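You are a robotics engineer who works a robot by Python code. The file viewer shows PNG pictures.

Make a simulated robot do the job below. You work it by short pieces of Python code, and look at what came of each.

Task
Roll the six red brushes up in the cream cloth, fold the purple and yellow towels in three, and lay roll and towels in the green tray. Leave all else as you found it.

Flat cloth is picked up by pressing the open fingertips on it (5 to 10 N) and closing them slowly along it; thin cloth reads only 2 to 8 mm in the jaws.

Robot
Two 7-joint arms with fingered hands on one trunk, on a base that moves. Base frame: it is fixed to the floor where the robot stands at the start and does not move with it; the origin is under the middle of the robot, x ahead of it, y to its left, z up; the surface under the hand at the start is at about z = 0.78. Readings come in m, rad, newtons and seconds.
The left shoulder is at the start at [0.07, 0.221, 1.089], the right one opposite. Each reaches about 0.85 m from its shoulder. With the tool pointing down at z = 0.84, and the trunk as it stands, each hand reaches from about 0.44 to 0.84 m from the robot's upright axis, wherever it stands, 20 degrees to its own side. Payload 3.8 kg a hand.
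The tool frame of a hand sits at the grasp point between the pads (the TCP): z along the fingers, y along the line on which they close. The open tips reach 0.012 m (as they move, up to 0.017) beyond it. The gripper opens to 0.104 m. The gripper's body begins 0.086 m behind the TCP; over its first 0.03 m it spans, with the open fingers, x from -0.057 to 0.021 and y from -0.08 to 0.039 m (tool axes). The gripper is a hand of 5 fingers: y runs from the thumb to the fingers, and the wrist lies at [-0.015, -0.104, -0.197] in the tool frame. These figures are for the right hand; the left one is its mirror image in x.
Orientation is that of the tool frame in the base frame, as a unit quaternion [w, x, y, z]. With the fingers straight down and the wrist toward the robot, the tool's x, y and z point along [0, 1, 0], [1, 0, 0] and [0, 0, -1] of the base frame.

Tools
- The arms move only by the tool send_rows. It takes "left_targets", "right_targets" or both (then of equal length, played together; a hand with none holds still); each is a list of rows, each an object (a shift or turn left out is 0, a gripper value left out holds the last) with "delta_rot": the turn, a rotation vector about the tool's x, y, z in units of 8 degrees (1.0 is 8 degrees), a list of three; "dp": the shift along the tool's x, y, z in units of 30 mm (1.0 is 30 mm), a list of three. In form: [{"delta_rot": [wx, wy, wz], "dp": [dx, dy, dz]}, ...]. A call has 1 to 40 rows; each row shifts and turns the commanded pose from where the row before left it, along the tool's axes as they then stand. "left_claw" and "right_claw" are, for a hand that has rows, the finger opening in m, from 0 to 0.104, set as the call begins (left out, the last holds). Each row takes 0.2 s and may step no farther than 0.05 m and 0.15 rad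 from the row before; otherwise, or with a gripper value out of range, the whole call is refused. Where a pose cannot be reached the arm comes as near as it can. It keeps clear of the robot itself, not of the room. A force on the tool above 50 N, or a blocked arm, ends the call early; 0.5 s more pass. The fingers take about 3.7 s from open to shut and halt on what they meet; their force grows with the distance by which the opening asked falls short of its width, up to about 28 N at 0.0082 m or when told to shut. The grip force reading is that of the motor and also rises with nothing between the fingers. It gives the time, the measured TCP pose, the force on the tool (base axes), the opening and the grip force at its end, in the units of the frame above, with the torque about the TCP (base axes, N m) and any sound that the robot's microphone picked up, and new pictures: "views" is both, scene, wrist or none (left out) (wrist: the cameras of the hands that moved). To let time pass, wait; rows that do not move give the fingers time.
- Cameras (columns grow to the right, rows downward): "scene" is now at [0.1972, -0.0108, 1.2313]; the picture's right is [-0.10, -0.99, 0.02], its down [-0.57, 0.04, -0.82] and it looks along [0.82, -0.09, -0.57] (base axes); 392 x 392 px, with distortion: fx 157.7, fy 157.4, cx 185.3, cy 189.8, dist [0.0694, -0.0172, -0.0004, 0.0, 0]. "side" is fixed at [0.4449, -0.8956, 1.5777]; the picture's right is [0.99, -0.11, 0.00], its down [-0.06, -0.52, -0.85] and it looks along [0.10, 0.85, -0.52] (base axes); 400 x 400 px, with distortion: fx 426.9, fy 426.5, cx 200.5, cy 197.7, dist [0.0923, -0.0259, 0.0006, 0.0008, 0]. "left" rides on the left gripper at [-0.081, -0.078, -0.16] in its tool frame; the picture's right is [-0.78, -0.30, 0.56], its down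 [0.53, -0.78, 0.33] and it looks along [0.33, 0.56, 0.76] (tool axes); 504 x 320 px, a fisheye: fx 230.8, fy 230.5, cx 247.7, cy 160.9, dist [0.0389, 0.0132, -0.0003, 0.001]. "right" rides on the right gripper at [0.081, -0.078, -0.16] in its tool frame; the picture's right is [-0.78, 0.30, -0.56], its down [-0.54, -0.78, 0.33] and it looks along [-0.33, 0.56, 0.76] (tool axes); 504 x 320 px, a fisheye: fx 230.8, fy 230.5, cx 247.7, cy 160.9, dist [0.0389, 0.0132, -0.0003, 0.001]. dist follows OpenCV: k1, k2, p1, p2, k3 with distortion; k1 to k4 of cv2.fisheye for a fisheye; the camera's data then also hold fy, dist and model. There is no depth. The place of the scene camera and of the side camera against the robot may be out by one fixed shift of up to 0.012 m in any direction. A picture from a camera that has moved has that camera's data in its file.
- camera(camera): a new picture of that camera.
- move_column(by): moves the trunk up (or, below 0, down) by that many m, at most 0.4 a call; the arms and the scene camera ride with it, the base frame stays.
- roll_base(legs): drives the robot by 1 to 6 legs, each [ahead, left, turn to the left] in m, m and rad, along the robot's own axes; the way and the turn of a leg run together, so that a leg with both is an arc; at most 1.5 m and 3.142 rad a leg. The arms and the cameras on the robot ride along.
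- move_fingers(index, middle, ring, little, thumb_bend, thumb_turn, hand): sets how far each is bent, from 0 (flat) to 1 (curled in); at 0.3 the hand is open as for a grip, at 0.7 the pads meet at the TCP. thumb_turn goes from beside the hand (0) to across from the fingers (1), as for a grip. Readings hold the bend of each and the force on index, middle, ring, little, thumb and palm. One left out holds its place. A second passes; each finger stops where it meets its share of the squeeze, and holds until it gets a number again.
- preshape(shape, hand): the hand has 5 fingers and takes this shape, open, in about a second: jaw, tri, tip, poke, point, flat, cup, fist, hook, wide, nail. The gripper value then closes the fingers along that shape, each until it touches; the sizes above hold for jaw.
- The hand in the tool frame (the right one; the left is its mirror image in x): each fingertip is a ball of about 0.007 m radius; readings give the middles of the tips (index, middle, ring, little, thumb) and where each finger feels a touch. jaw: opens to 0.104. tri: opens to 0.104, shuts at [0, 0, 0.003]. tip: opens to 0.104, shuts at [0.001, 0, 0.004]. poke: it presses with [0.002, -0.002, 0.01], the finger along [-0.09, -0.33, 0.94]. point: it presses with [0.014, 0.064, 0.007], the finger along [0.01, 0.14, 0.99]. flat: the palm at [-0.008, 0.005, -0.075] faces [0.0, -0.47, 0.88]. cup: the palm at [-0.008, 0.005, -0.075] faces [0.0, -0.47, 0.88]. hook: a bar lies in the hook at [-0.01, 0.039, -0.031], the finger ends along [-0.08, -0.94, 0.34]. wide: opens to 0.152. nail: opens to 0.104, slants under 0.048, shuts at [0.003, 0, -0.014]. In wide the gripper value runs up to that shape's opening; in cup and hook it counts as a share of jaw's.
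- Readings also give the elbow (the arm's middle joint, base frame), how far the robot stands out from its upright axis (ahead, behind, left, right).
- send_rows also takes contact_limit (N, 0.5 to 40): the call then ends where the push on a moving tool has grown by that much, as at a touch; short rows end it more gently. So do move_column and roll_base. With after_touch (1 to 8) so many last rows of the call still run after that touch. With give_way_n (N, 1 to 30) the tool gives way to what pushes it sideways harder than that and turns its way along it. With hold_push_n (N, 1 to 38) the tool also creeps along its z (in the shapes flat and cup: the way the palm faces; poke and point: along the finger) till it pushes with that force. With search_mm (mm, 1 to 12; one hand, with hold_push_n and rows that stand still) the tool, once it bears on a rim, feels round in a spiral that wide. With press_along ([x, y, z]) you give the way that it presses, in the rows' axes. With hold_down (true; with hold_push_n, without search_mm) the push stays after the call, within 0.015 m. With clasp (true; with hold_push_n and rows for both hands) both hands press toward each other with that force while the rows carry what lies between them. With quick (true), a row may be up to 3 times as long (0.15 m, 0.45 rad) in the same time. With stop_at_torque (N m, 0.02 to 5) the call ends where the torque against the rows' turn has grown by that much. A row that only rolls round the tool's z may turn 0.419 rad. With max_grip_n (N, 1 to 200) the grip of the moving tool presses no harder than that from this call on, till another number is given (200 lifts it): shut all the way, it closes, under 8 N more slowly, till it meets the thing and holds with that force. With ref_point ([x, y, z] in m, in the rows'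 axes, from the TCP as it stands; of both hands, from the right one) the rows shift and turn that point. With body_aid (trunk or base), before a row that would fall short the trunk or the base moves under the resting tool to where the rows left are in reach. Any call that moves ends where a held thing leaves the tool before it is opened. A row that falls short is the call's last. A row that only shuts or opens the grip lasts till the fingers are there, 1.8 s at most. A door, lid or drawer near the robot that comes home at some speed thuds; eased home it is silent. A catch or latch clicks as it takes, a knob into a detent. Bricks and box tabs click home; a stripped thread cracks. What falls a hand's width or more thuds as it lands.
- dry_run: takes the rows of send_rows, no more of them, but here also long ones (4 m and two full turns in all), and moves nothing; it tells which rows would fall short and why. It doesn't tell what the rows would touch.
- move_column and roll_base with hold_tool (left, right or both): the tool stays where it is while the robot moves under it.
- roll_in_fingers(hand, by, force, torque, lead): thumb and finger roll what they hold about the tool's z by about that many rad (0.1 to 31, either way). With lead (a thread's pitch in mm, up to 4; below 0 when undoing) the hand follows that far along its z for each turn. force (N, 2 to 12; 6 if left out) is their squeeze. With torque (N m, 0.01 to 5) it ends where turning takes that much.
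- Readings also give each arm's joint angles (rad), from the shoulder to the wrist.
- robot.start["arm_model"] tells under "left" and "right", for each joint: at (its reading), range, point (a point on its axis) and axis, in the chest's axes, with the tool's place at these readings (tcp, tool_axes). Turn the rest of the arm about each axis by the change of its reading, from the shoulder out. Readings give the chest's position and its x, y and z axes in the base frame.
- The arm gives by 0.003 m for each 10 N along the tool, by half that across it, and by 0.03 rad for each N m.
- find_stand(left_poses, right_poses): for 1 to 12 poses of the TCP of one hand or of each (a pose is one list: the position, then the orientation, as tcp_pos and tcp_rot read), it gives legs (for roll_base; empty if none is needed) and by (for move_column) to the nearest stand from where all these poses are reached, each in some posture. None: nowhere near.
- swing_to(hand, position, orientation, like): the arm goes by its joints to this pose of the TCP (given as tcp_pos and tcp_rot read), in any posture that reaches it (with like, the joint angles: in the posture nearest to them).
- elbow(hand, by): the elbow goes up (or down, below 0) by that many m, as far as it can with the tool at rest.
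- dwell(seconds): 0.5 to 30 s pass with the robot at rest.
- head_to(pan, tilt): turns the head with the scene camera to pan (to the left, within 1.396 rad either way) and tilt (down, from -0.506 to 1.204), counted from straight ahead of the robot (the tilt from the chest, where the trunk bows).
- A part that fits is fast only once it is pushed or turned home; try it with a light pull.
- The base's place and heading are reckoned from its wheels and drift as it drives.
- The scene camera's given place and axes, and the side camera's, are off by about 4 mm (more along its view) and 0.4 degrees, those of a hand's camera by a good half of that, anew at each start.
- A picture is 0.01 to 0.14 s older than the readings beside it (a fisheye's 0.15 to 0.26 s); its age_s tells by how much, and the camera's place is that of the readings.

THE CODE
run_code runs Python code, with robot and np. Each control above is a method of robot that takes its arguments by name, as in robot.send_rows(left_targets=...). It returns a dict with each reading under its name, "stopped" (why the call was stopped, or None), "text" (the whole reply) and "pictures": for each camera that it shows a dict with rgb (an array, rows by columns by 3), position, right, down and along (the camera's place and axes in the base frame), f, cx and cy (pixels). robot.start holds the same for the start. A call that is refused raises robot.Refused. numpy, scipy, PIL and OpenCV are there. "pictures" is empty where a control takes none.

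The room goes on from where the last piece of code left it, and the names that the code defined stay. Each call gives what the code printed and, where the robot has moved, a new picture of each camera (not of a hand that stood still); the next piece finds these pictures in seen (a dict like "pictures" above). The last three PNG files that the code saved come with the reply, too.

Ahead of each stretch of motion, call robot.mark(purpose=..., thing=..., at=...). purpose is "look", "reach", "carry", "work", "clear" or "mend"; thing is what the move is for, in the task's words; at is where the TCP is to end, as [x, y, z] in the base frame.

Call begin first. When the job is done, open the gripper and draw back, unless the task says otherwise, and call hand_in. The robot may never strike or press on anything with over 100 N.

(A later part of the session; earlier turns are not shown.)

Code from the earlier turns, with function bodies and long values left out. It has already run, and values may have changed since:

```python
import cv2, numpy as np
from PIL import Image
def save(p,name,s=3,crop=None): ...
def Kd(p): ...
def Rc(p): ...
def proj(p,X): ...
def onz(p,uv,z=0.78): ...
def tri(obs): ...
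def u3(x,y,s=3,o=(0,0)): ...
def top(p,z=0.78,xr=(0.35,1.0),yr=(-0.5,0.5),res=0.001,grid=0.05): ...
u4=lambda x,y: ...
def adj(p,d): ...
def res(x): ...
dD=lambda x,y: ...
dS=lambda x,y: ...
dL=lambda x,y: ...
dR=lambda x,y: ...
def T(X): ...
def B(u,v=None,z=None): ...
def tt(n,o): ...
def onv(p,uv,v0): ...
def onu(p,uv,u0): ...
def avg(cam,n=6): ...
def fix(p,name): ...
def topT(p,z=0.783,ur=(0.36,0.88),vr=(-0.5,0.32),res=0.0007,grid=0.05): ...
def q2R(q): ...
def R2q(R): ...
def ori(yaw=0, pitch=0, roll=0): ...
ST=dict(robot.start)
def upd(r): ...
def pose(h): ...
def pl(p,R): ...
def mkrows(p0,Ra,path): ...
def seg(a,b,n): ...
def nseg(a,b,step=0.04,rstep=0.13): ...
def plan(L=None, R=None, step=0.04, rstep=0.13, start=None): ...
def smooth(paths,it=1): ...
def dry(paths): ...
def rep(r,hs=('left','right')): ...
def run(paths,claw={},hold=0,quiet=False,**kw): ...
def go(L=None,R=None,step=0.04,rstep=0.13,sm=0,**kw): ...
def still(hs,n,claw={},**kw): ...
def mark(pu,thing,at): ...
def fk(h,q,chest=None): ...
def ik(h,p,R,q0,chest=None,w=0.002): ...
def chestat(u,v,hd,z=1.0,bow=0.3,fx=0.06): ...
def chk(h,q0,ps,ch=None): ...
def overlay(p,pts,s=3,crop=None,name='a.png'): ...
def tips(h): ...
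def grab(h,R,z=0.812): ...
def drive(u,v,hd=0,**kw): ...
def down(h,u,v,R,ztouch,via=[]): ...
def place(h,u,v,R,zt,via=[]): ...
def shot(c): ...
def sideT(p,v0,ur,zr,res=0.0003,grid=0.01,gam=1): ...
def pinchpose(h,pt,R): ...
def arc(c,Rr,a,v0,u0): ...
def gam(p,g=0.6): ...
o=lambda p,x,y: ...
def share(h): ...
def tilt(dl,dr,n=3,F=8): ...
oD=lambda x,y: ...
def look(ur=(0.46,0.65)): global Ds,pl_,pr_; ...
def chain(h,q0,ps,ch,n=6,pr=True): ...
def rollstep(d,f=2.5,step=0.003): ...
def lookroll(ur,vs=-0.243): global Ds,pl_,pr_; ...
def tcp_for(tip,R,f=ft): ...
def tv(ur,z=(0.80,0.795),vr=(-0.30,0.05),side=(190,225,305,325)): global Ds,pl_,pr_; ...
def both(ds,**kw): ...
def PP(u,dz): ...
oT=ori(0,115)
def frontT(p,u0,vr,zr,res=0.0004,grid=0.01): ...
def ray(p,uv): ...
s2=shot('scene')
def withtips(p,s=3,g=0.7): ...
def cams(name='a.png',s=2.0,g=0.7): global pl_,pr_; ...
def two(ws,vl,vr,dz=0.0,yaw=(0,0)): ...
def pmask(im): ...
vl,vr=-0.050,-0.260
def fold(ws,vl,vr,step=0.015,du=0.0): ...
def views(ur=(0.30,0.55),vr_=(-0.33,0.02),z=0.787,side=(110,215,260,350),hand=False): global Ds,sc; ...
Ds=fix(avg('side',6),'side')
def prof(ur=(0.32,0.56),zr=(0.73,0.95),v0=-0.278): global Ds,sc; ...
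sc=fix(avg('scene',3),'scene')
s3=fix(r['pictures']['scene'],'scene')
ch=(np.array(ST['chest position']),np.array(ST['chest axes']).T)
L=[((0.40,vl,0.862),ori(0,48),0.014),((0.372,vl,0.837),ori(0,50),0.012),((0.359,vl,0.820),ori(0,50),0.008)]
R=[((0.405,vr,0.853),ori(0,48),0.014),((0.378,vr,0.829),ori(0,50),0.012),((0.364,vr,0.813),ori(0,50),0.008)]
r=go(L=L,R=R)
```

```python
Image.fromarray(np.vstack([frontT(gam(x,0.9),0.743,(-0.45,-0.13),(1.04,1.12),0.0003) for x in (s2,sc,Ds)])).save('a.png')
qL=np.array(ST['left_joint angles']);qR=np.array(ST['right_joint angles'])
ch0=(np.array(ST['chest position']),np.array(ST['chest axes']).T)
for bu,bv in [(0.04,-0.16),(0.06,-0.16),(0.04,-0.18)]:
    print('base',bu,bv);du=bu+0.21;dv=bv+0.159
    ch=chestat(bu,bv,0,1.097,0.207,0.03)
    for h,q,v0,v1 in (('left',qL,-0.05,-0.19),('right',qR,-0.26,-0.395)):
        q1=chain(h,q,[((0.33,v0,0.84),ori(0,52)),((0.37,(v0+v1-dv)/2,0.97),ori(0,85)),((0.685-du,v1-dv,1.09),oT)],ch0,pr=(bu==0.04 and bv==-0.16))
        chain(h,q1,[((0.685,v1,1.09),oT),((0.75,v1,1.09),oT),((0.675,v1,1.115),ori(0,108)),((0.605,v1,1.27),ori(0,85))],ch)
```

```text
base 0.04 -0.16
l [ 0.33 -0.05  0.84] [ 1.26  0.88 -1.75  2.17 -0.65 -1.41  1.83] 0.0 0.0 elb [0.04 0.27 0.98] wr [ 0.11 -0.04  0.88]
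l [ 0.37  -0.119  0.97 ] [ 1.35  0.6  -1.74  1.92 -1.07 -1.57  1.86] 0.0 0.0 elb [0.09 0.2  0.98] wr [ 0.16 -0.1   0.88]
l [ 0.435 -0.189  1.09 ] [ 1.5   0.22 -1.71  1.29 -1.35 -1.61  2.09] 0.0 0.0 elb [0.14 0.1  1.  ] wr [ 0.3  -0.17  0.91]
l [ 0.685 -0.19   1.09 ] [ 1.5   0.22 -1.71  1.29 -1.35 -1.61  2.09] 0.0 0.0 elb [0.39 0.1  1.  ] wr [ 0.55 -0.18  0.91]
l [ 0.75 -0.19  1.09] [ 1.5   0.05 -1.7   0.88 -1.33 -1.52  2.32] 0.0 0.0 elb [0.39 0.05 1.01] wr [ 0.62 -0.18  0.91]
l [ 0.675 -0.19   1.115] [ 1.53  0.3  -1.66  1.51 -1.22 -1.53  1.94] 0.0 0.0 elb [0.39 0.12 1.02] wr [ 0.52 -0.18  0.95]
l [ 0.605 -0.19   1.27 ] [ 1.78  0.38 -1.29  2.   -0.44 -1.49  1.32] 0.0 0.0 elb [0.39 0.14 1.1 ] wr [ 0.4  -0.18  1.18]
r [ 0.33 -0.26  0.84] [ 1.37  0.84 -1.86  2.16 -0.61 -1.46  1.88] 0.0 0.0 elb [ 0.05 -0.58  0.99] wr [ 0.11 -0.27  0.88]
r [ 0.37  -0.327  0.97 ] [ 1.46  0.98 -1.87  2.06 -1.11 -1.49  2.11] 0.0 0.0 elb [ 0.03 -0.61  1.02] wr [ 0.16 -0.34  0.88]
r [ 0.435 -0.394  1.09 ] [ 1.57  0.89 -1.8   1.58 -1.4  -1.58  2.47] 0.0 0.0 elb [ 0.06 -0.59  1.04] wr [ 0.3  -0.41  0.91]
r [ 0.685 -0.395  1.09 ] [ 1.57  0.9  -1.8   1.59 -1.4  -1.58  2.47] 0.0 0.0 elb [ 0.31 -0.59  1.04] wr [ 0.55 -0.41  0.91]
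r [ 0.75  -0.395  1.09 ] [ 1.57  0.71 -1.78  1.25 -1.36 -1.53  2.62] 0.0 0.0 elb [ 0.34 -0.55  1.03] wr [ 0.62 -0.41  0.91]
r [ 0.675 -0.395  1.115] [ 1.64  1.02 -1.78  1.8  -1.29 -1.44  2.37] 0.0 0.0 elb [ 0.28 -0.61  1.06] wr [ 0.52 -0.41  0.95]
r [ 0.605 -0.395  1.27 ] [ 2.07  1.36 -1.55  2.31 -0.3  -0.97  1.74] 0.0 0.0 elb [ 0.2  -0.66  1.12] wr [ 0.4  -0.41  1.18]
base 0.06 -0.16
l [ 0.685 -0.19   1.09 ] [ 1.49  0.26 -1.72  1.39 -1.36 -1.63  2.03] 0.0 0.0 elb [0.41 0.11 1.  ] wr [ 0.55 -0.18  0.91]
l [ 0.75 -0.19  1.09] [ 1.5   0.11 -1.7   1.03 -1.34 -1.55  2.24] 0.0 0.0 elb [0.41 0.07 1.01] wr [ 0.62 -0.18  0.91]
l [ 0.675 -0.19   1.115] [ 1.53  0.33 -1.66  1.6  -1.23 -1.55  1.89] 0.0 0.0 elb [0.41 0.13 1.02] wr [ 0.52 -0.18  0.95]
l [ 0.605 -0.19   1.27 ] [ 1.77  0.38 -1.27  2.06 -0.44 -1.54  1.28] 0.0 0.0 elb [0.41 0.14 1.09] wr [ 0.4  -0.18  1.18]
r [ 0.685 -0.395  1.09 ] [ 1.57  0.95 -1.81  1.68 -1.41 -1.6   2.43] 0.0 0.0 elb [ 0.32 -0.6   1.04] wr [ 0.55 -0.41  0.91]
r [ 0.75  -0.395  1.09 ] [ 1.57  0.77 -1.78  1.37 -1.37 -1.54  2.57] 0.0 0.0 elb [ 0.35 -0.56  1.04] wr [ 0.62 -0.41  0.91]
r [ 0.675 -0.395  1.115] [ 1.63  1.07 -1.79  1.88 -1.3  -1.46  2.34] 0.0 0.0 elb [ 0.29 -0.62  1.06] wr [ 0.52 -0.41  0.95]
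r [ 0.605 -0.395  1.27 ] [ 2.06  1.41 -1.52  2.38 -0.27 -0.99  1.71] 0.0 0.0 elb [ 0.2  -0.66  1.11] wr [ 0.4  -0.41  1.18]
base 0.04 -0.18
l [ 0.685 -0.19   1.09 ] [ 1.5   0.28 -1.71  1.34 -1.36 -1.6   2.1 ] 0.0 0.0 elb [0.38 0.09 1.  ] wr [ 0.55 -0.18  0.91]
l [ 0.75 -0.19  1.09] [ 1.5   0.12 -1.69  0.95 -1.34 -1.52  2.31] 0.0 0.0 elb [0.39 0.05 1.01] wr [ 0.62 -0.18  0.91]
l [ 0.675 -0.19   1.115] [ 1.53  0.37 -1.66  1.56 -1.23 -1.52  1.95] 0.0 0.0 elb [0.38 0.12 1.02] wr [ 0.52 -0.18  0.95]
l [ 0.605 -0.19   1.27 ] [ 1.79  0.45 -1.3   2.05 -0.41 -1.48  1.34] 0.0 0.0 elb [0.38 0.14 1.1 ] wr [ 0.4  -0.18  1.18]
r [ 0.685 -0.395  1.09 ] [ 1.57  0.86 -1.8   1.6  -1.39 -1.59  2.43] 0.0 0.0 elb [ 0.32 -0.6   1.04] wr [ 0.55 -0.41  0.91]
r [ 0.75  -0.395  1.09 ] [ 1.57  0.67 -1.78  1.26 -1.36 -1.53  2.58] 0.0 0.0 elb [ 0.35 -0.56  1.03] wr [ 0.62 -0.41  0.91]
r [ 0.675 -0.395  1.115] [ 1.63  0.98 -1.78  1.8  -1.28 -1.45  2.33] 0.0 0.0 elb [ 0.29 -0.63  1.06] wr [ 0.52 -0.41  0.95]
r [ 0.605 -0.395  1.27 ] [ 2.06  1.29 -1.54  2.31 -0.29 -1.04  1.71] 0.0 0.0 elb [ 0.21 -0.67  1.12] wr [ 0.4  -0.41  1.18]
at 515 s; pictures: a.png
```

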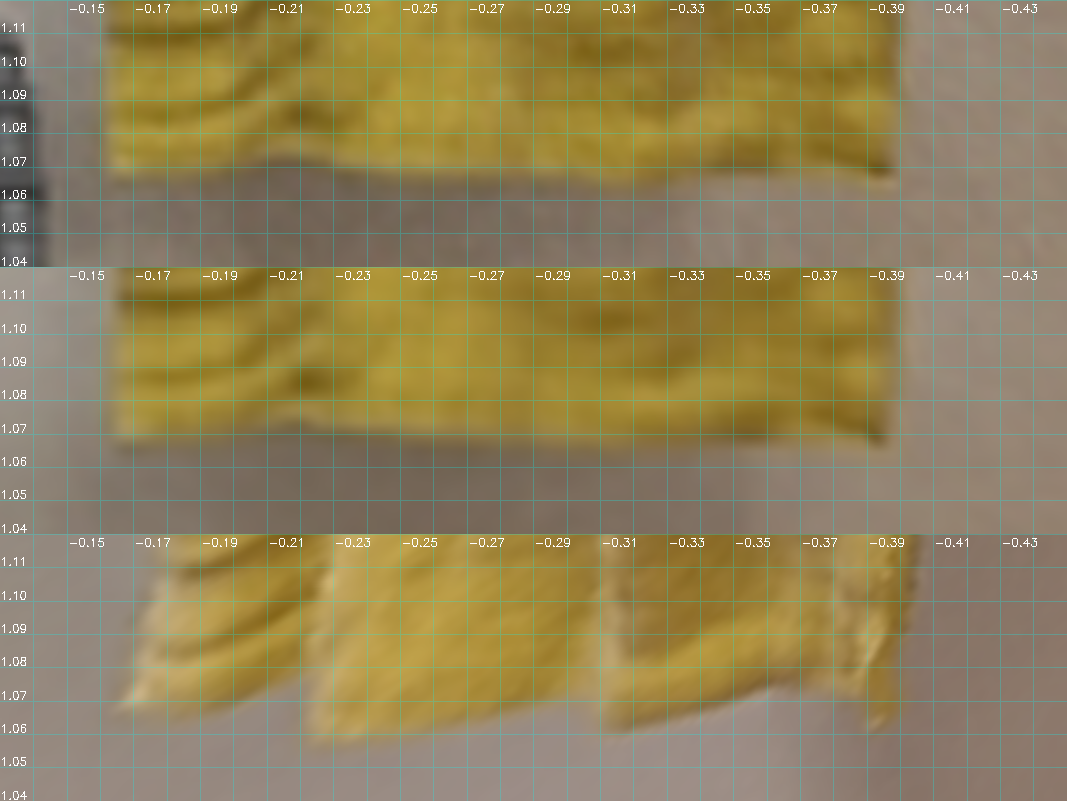

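```python
o50=ori(0,50)
r=go(L=[((0.354,vl,0.817),o50,0.004)],R=[((0.358,vr,0.810),o50,0.004)],quiet=True)
mark('clear','purple towel',(0.32,-0.155,0.83))
r=still(['left','right'],3,claw={'left':0.075,'right':0.075},quiet=True) if False else go(L=[((0.354,vl,0.817),o50),((0.353,vl,0.818),o50),((0.351,vl,0.820),o50),((0.325,vl,0.826),o50,0.013)],R=[((0.358,vr,0.810),o50),((0.357,vr,0.811),o50),((0.355,vr,0.813),o50),((0.329,vr,0.819),o50,0.013)],claw={'left':0.075,'right':0.075})
if r['stopped']: r=go(L=[((0.325,vl,0.826),o50,0.013)],R=[((0.329,vr,0.819),o50,0.013)],claw={'left':0.075,'right':0.075})
prof(zr=(0.73,0.90));cams('c.png')
```

```text
left T [ 0.325 -0.05   0.827] F [ 0.9 -0.1 -0.1] gap 0.0729 gf 0.1 ff [0.0, 0.0, 0.0, 0.0, 0.0, 0.0]
right T [ 0.329 -0.26   0.819] F [ 0.6 -0.5  0.1] gap 0.0734 gf 0.1 ff [0.0, 0.0, 0.1, 0.0, 0.1, 0.0]
t 517.3 stopped None ["left joints allow a turn about the tool's z of: [1.745, -2.443]", "right joints allow a turn about the tool's z of: [2.443, -1.745]", 'stops so far: 1']
at 517 s; pictures: scene, right, left, side, a.png, b.png, c.png
```

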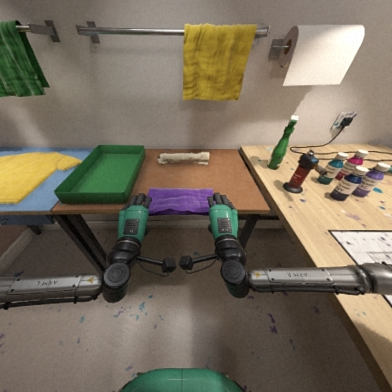

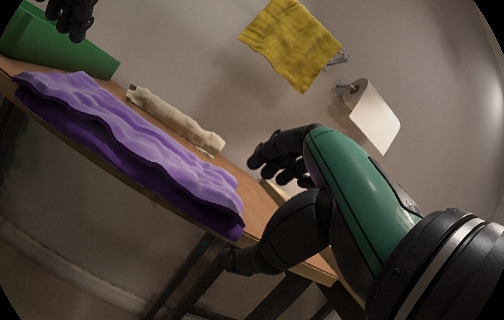

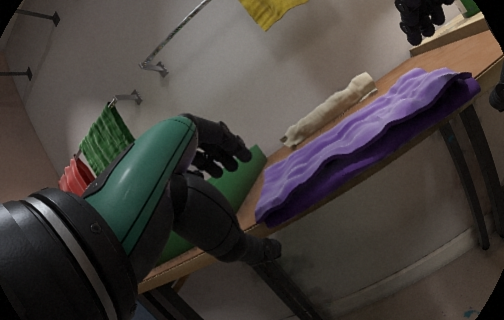

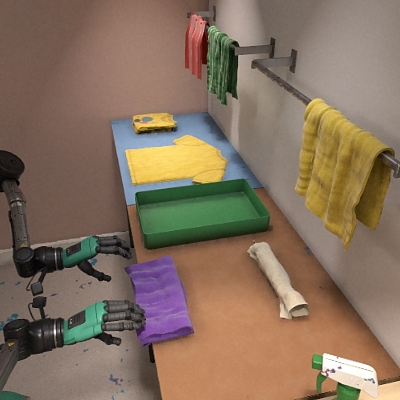

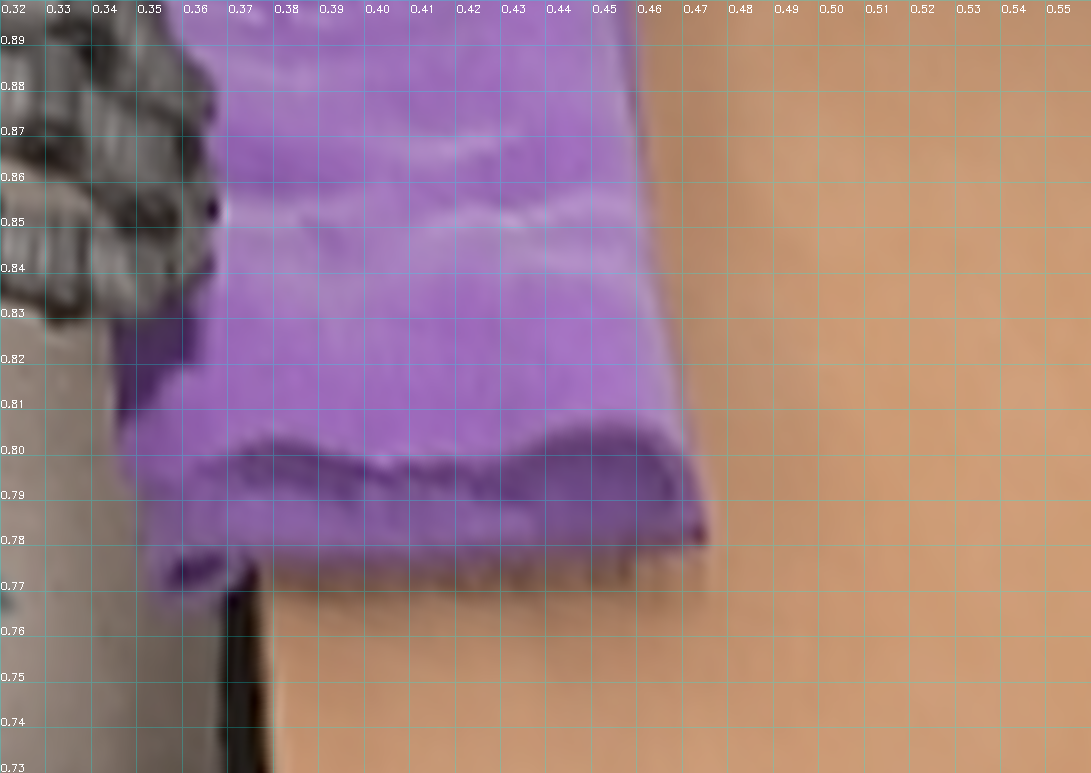

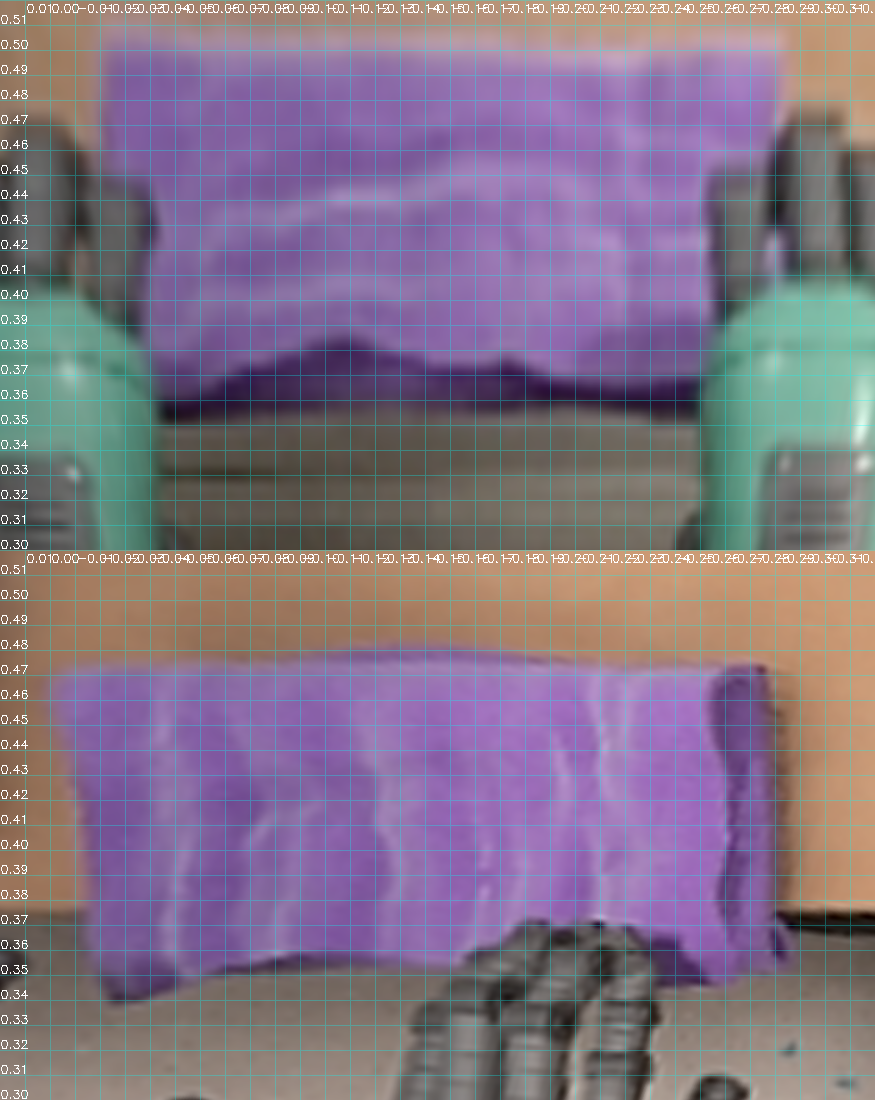

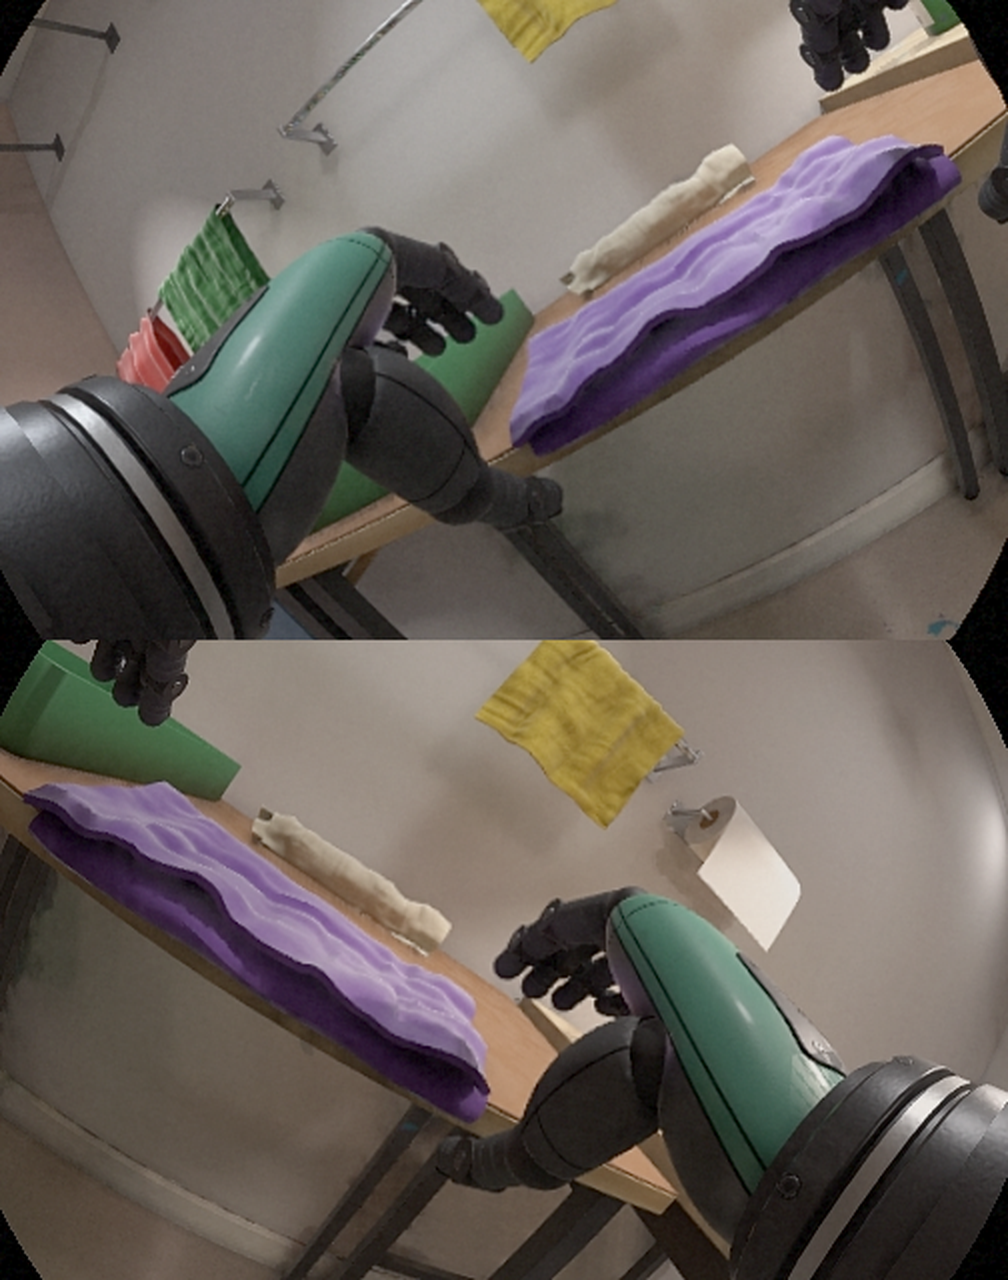

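```python
mark('reach','yellow towel',(0.745,-0.28,1.09))
L=[((0.327,-0.058,0.87),ori(0,57)),((0.37,-0.115,0.98),ori(0,85)),((0.425,-0.179,1.088),oT)]
R=[((0.330,-0.266,0.865),ori(0,57)),((0.37,-0.318,0.98),ori(0,85)),((0.425,-0.379,1.088),oT)]
pa=smooth(plan(L=L,R=R),1);t=dry(pa);print(len(pa['left']),t[:100])
if t.startswith('every'):
    r=run(pa);print('elbows',T(ST['left_elbow']),T(ST['right_elbow']))
    if not r['stopped'] and ST['right_elbow'][2]>1.0:
        r=drive(0.05,-0.159,0);print('elbows',T(ST['left_elbow']),T(ST['right_elbow']))
pl_=shot('left');pr_=shot('right');s2=fix(avg('scene',3),'scene');Ds=fix(avg('side',3),'side')
Image.fromarray(np.vstack([frontT(gam(x,0.8),0.740,(-0.45,-0.13),(1.04,1.12),0.0003) for x in (pl_,pr_,s2,Ds)])).save('a.png')
Image.fromarray(withtips(Ds,5,0.9)[120*5:330*5,170*5:400*5]).save('b.png')
Image.fromarray(withtips(s2,5,0.9)[40*5:230*5,130*5:340*5]).save('c.png')
```

```text
11 every row is in reach
left fingertips at the last pose, as now bent (base frame): [[0.431, -0.131, 1
left T [ 0.426 -0.179  1.088] F [ 0.6 -0.4  0.1] gap 0.0729 gf 0.0 ff [0.0, 0.0, 0.0, 0.0, 0.1, 0.0]
right T [ 0.426 -0.379  1.087] F [ 0.6 -0.6 -0.1] gap 0.0734 gf 0.0 ff [0.0, 0.0, 0.0, 0.0, 0.0, 0.0]
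t 520.1 stopped None ["left joints allow a turn about the tool's z of: [4.887, -1.396]", "right joints allow a turn about the tool's z of: [3.665, -1.92]", 'stops so far: 1']
elbows [0.135 0.111 1.001] [ 0.057 -0.589  1.036]
left T [ 0.679 -0.181  1.088] F [ 0.7 -0.5  0.3] gap 0.0729 gf 0.1 ff [0.1, 0.1, 0.0, 0.0, 0.0, 0.0]
right T [ 0.679 -0.382  1.087] F [ 0.5 -0.5  0. ] gap 0.0734 gf 0.0 ff [0.0, 0.1, 0.0, 0.0, 0.0, 0.0]
t 523.1 stopped None ['stops so far: 1']
base [ 0.044 -0.162  0.   ] -0.5963937969693686
elbows [0.389 0.109 1.001] [ 0.309 -0.59   1.036]
at 523 s; pictures: scene, right, left, side, a.png, b.png, c.png
```

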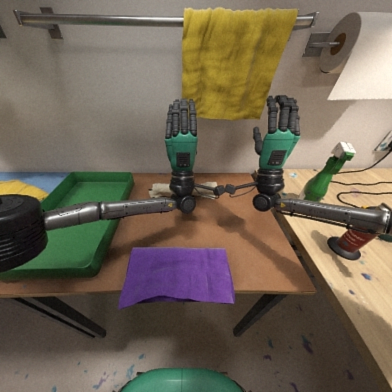

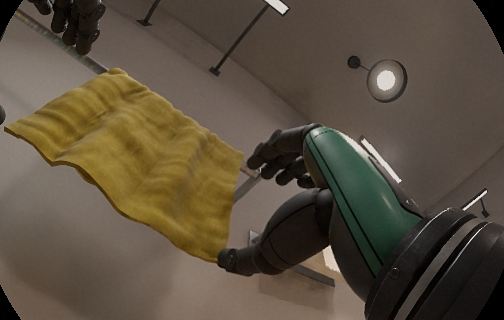

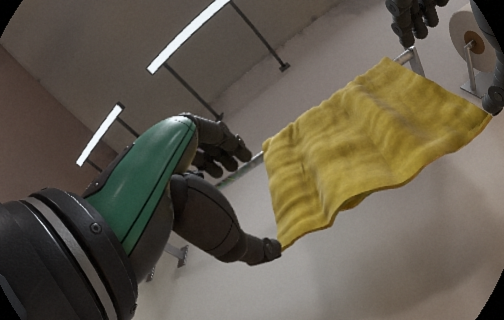

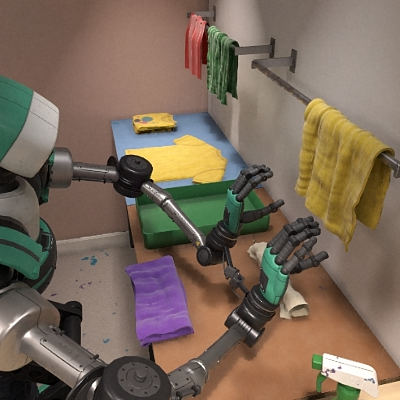

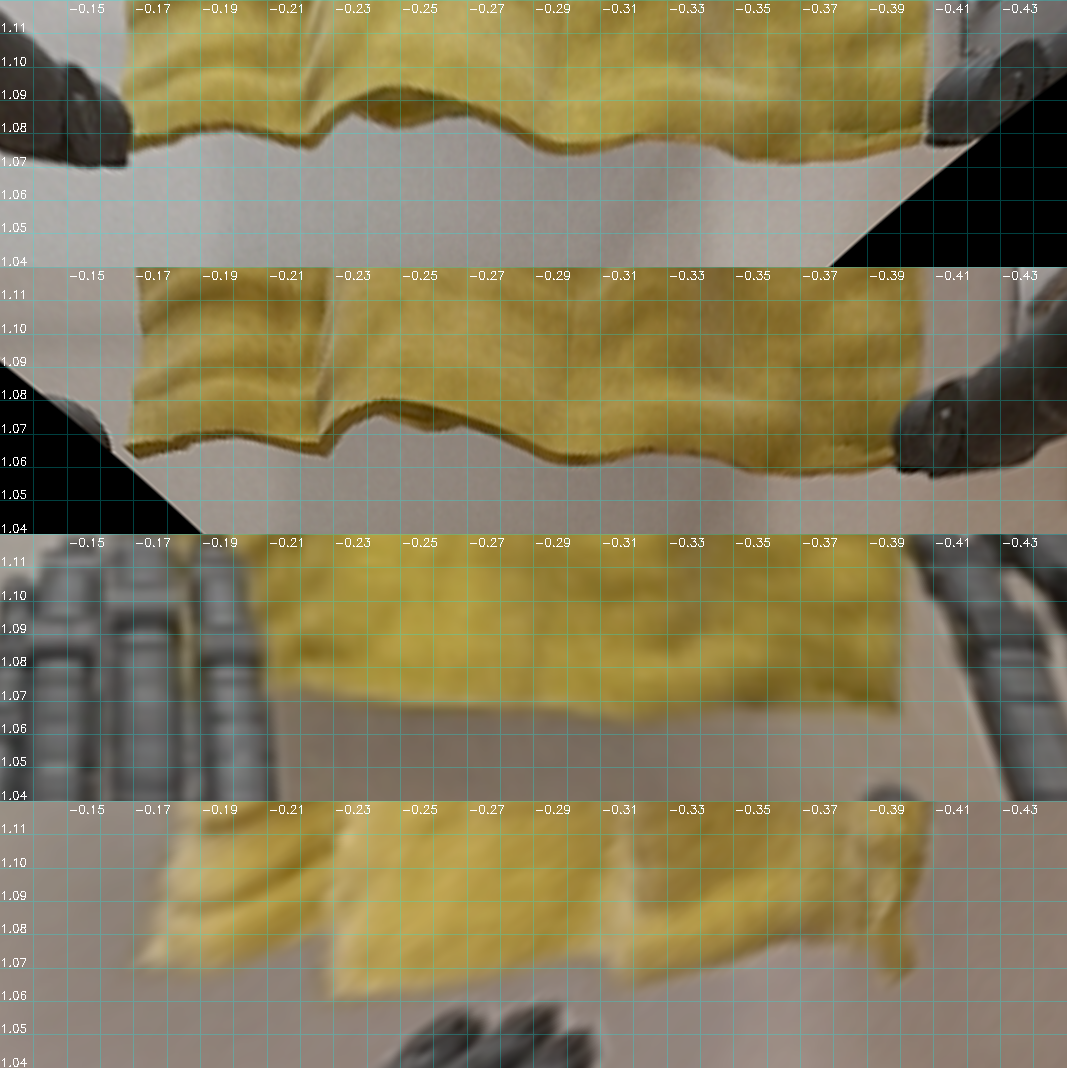

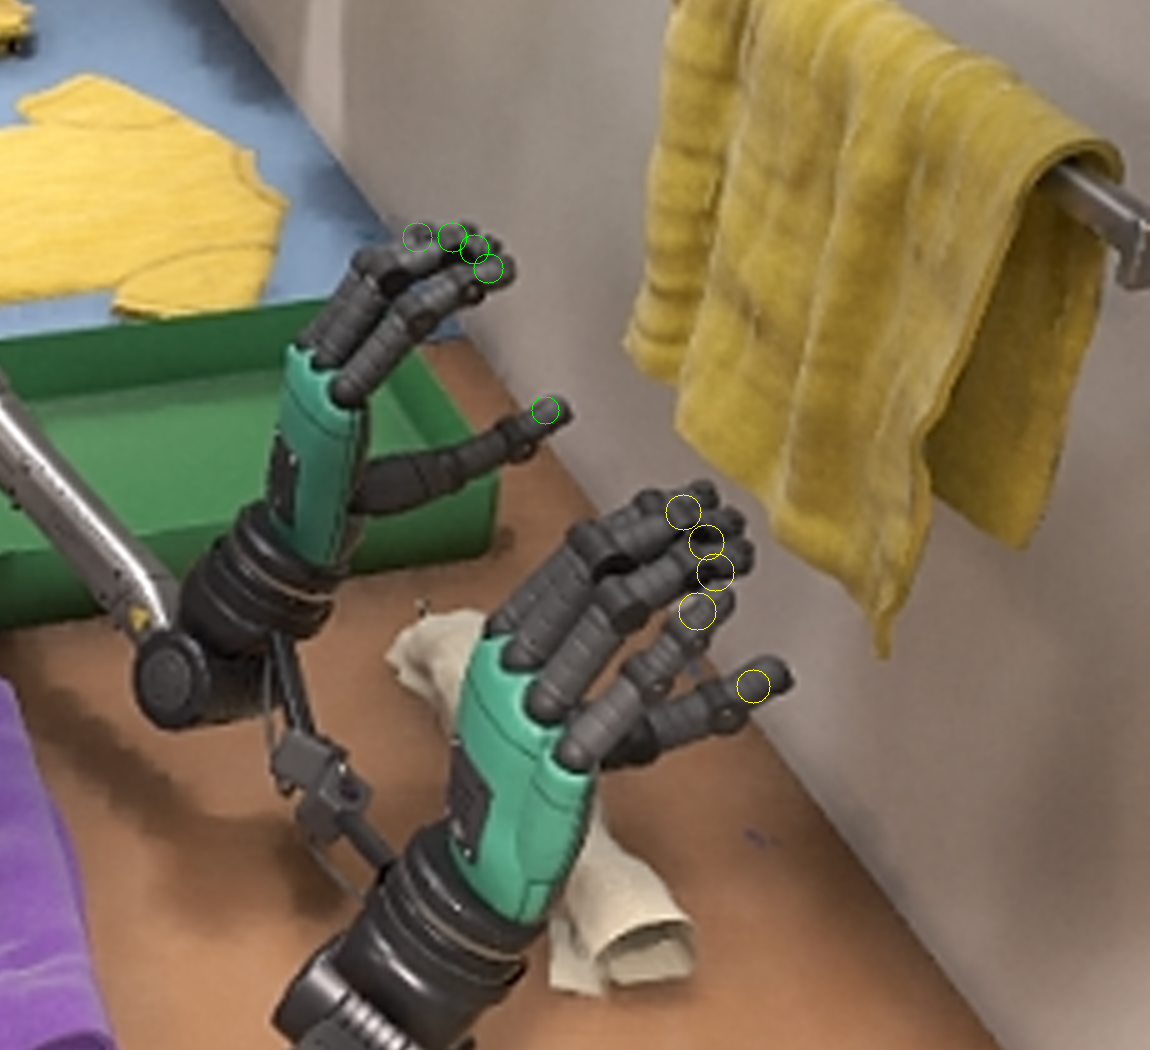

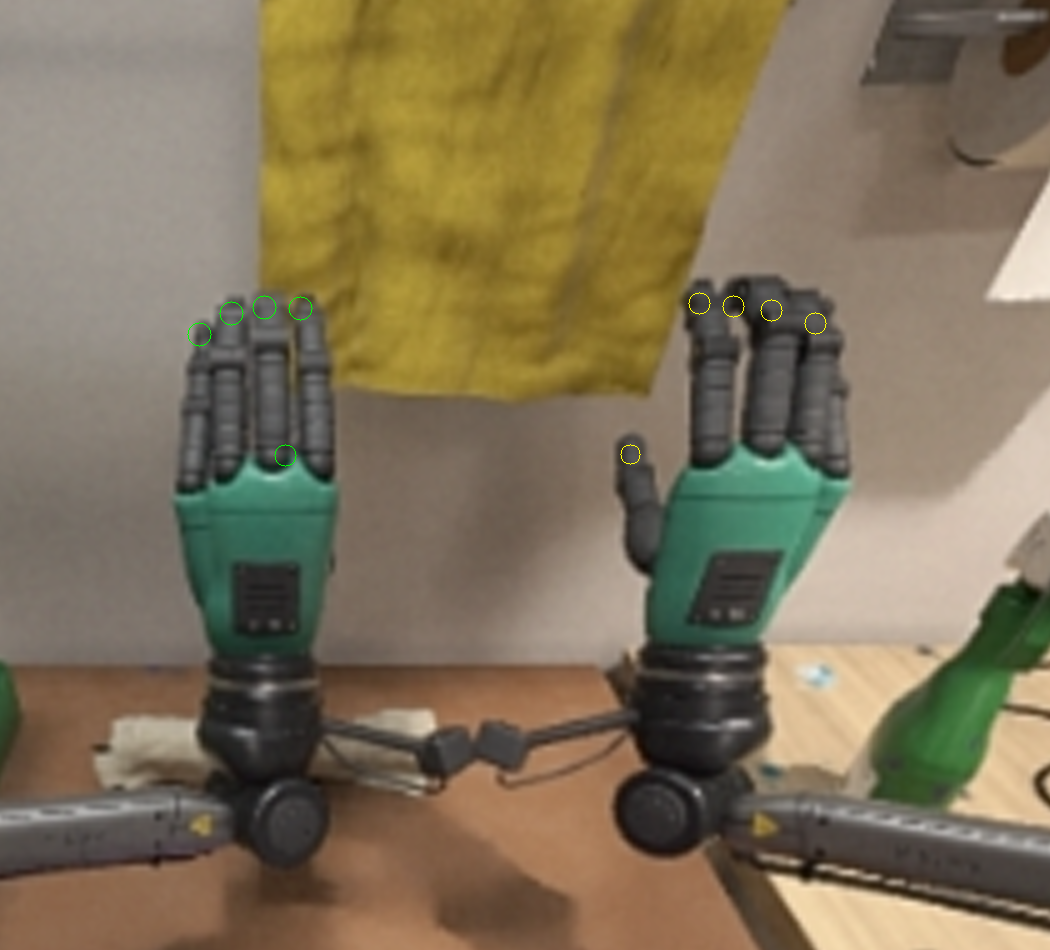

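```python
yl,yr=-0.185,-0.386
r=go(L=[((0.746,yl,1.097),oT,0.018)],R=[((0.753,yr,1.088),oT,0.018)],claw={'left':0.062,'right':0.062},quiet=True)
print(r['stopped'],'elbows',T(ST['left_elbow']),T(ST['right_elbow']))
if not r['stopped']: r=still(['left','right'],4,claw={'left':0.0,'right':0.0},max_grip_n=10)
cams();Ds=fix(avg('side',3),'side');save(Ds,'b.png',6,(230,130,400,300))
```

```text
None elbows [0.395 0.062 1.005] [ 0.345 -0.545  1.026]
left T [ 0.747 -0.185  1.097] F [ 0.6 -0.6  0.2] gap 0.0 gf 10.2 ff [0.1, 0.0, 0.0, 0.0, 0.1, 0.0]
right T [ 0.753 -0.386  1.088] F [ 0.7 -0.1  0.3] gap 0.0 gf 10.1 ff [0.0, 0.1, 0.0, 0.0, 0.0, 0.0]
t 528.5 stopped None ["left joints allow a turn about the tool's z of: [4.538, -1.047]", "right joints allow a turn about the tool's z of: [0.873, -1.92]", 'stops so far: 1']
at 529 s; pictures: scene, right, left, side, a.png, b.png
```

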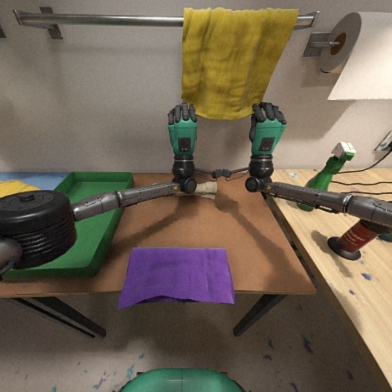

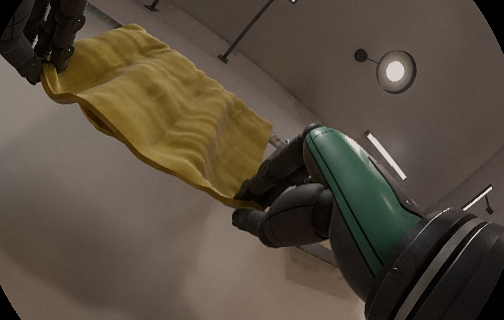

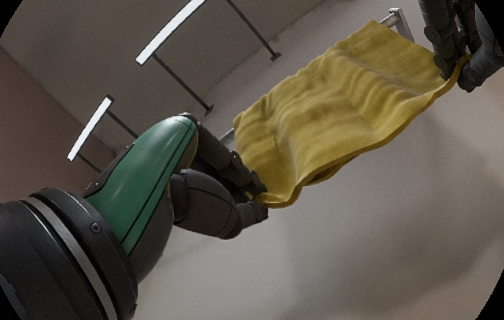

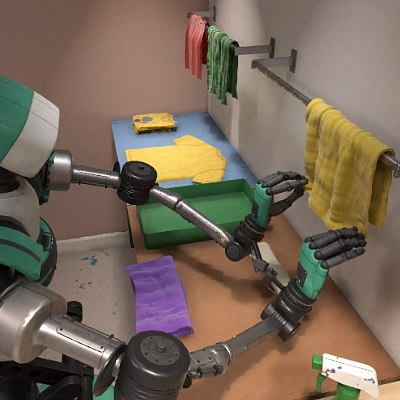

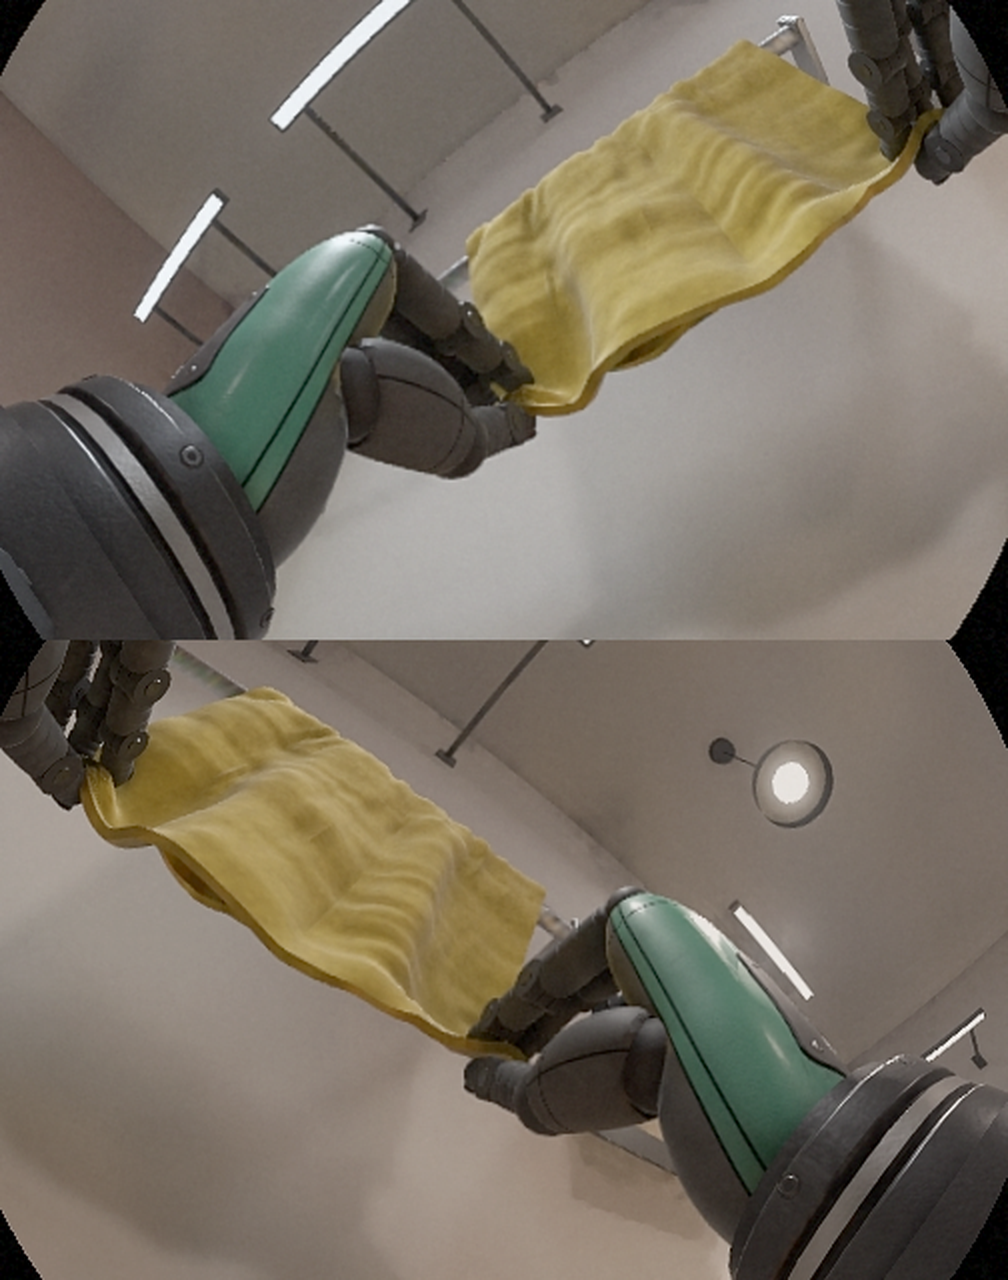

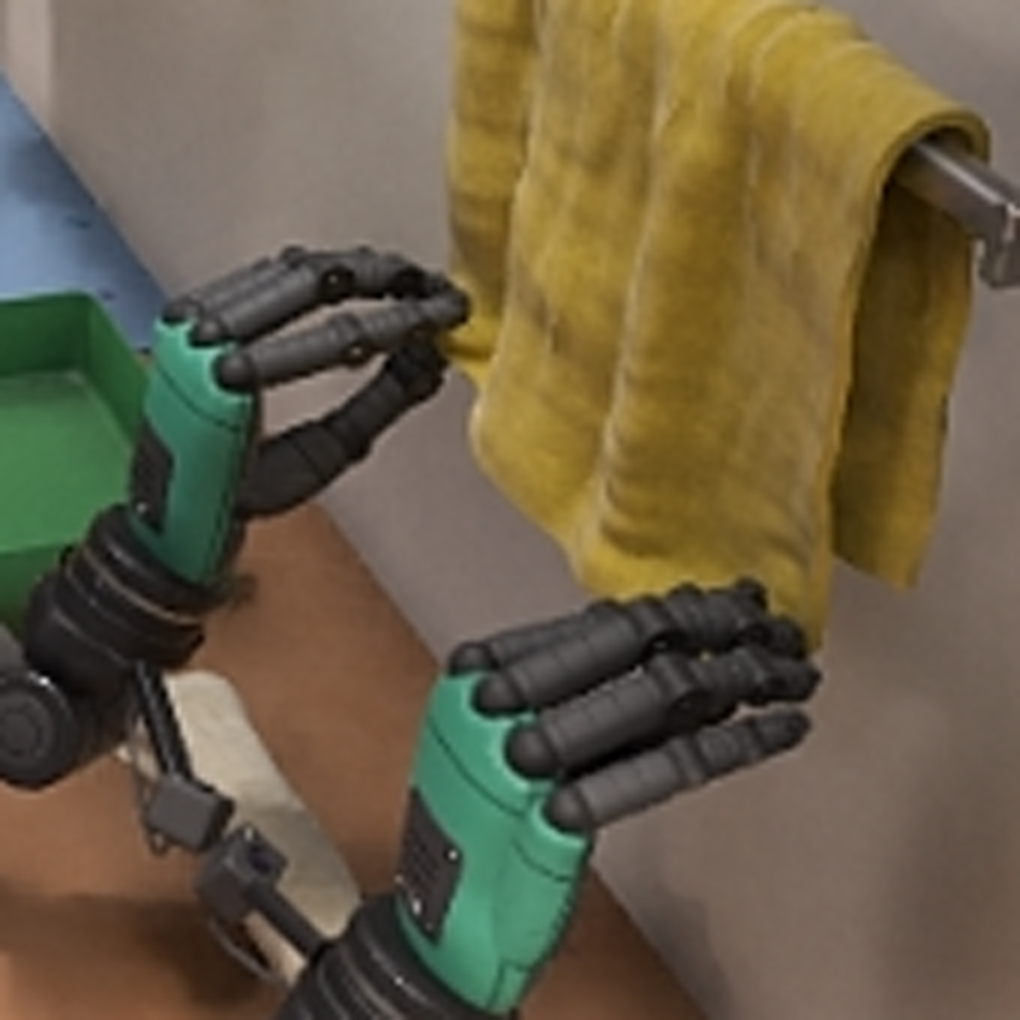

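```python
mark('carry','yellow towel',(0.35,-0.285,1.27))
ws=[(0.73,1.097,114,0.012),(0.675,1.118,108,0.025),(0.625,1.18,97,0.03),(0.605,1.27,85,0.03)]
L=[((w[0],yl+0.001*k,w[1]),ori(0,w[2]),w[3]) for k,w in enumerate(ws)];R=[((w[0]+0.006*(3-k)/3,yr-0.001*k,w[1]-0.009),ori(0,w[2]),w[3]) for k,w in enumerate(ws)]
pa=smooth(plan(L=L,R=R),1);t=dry(pa);print(len(pa['left']),t[:100])
if t.startswith('every'):
    r=run(pa);print('elbows',T(ST['left_elbow']),T(ST['right_elbow']))
    if not r['stopped'] and min(ST['left_grasp_force'],ST['right_grasp_force'])>8:
        r=drive(-0.215,-0.155,0)
cams();Ds=fix(avg('side',3),'side');save(Ds,'b.png',3,(0,10,400,400))
```

```text
12 every row is in reach
left fingertips at the last pose, as now bent (base frame): [[0.628, -0.111, 1
left T [ 0.606 -0.183  1.27 ] F [ 0.9 -0.3  0.1] gap 0.0 gf 9.8 ff [0.1, 0.1, 0.0, 0.1, 0.0, 0.0]
right T [ 0.605 -0.39   1.26 ] F [ 0.9 -0.2  0.2] gap 0.0 gf 9.8 ff [0.0, 0.0, 0.0, 0.0, 0.0, 0.0]
t 531.6 stopped None ["left joints allow a turn about the tool's z of: [4.887, -1.571]", "right joints allow a turn about the tool's z of: [1.745, -0.698]", 'stops so far: 1']
elbows [0.394 0.148 1.088] [ 0.2   -0.659  1.112]
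left T [ 0.351 -0.172  1.27 ] F [ 1.  -0.6  0.1] gap 0.0 gf 10.0 ff [0.1, 0.0, 0.0, 0.0, 0.0, 0.0]
right T [ 0.352 -0.378  1.26 ] F [ 0.9 -0.1 -0.2] gap 0.0 gf 10.0 ff [0.0, 0.0, 0.0, 0.0, 0.1, 0.0]
t 534.2 stopped None ['stops so far: 1']
base [-0.214 -0.151  0.   ] 0.1484513367007015
at 536 s; pictures: scene, right, left, side, a.png, b.png
```

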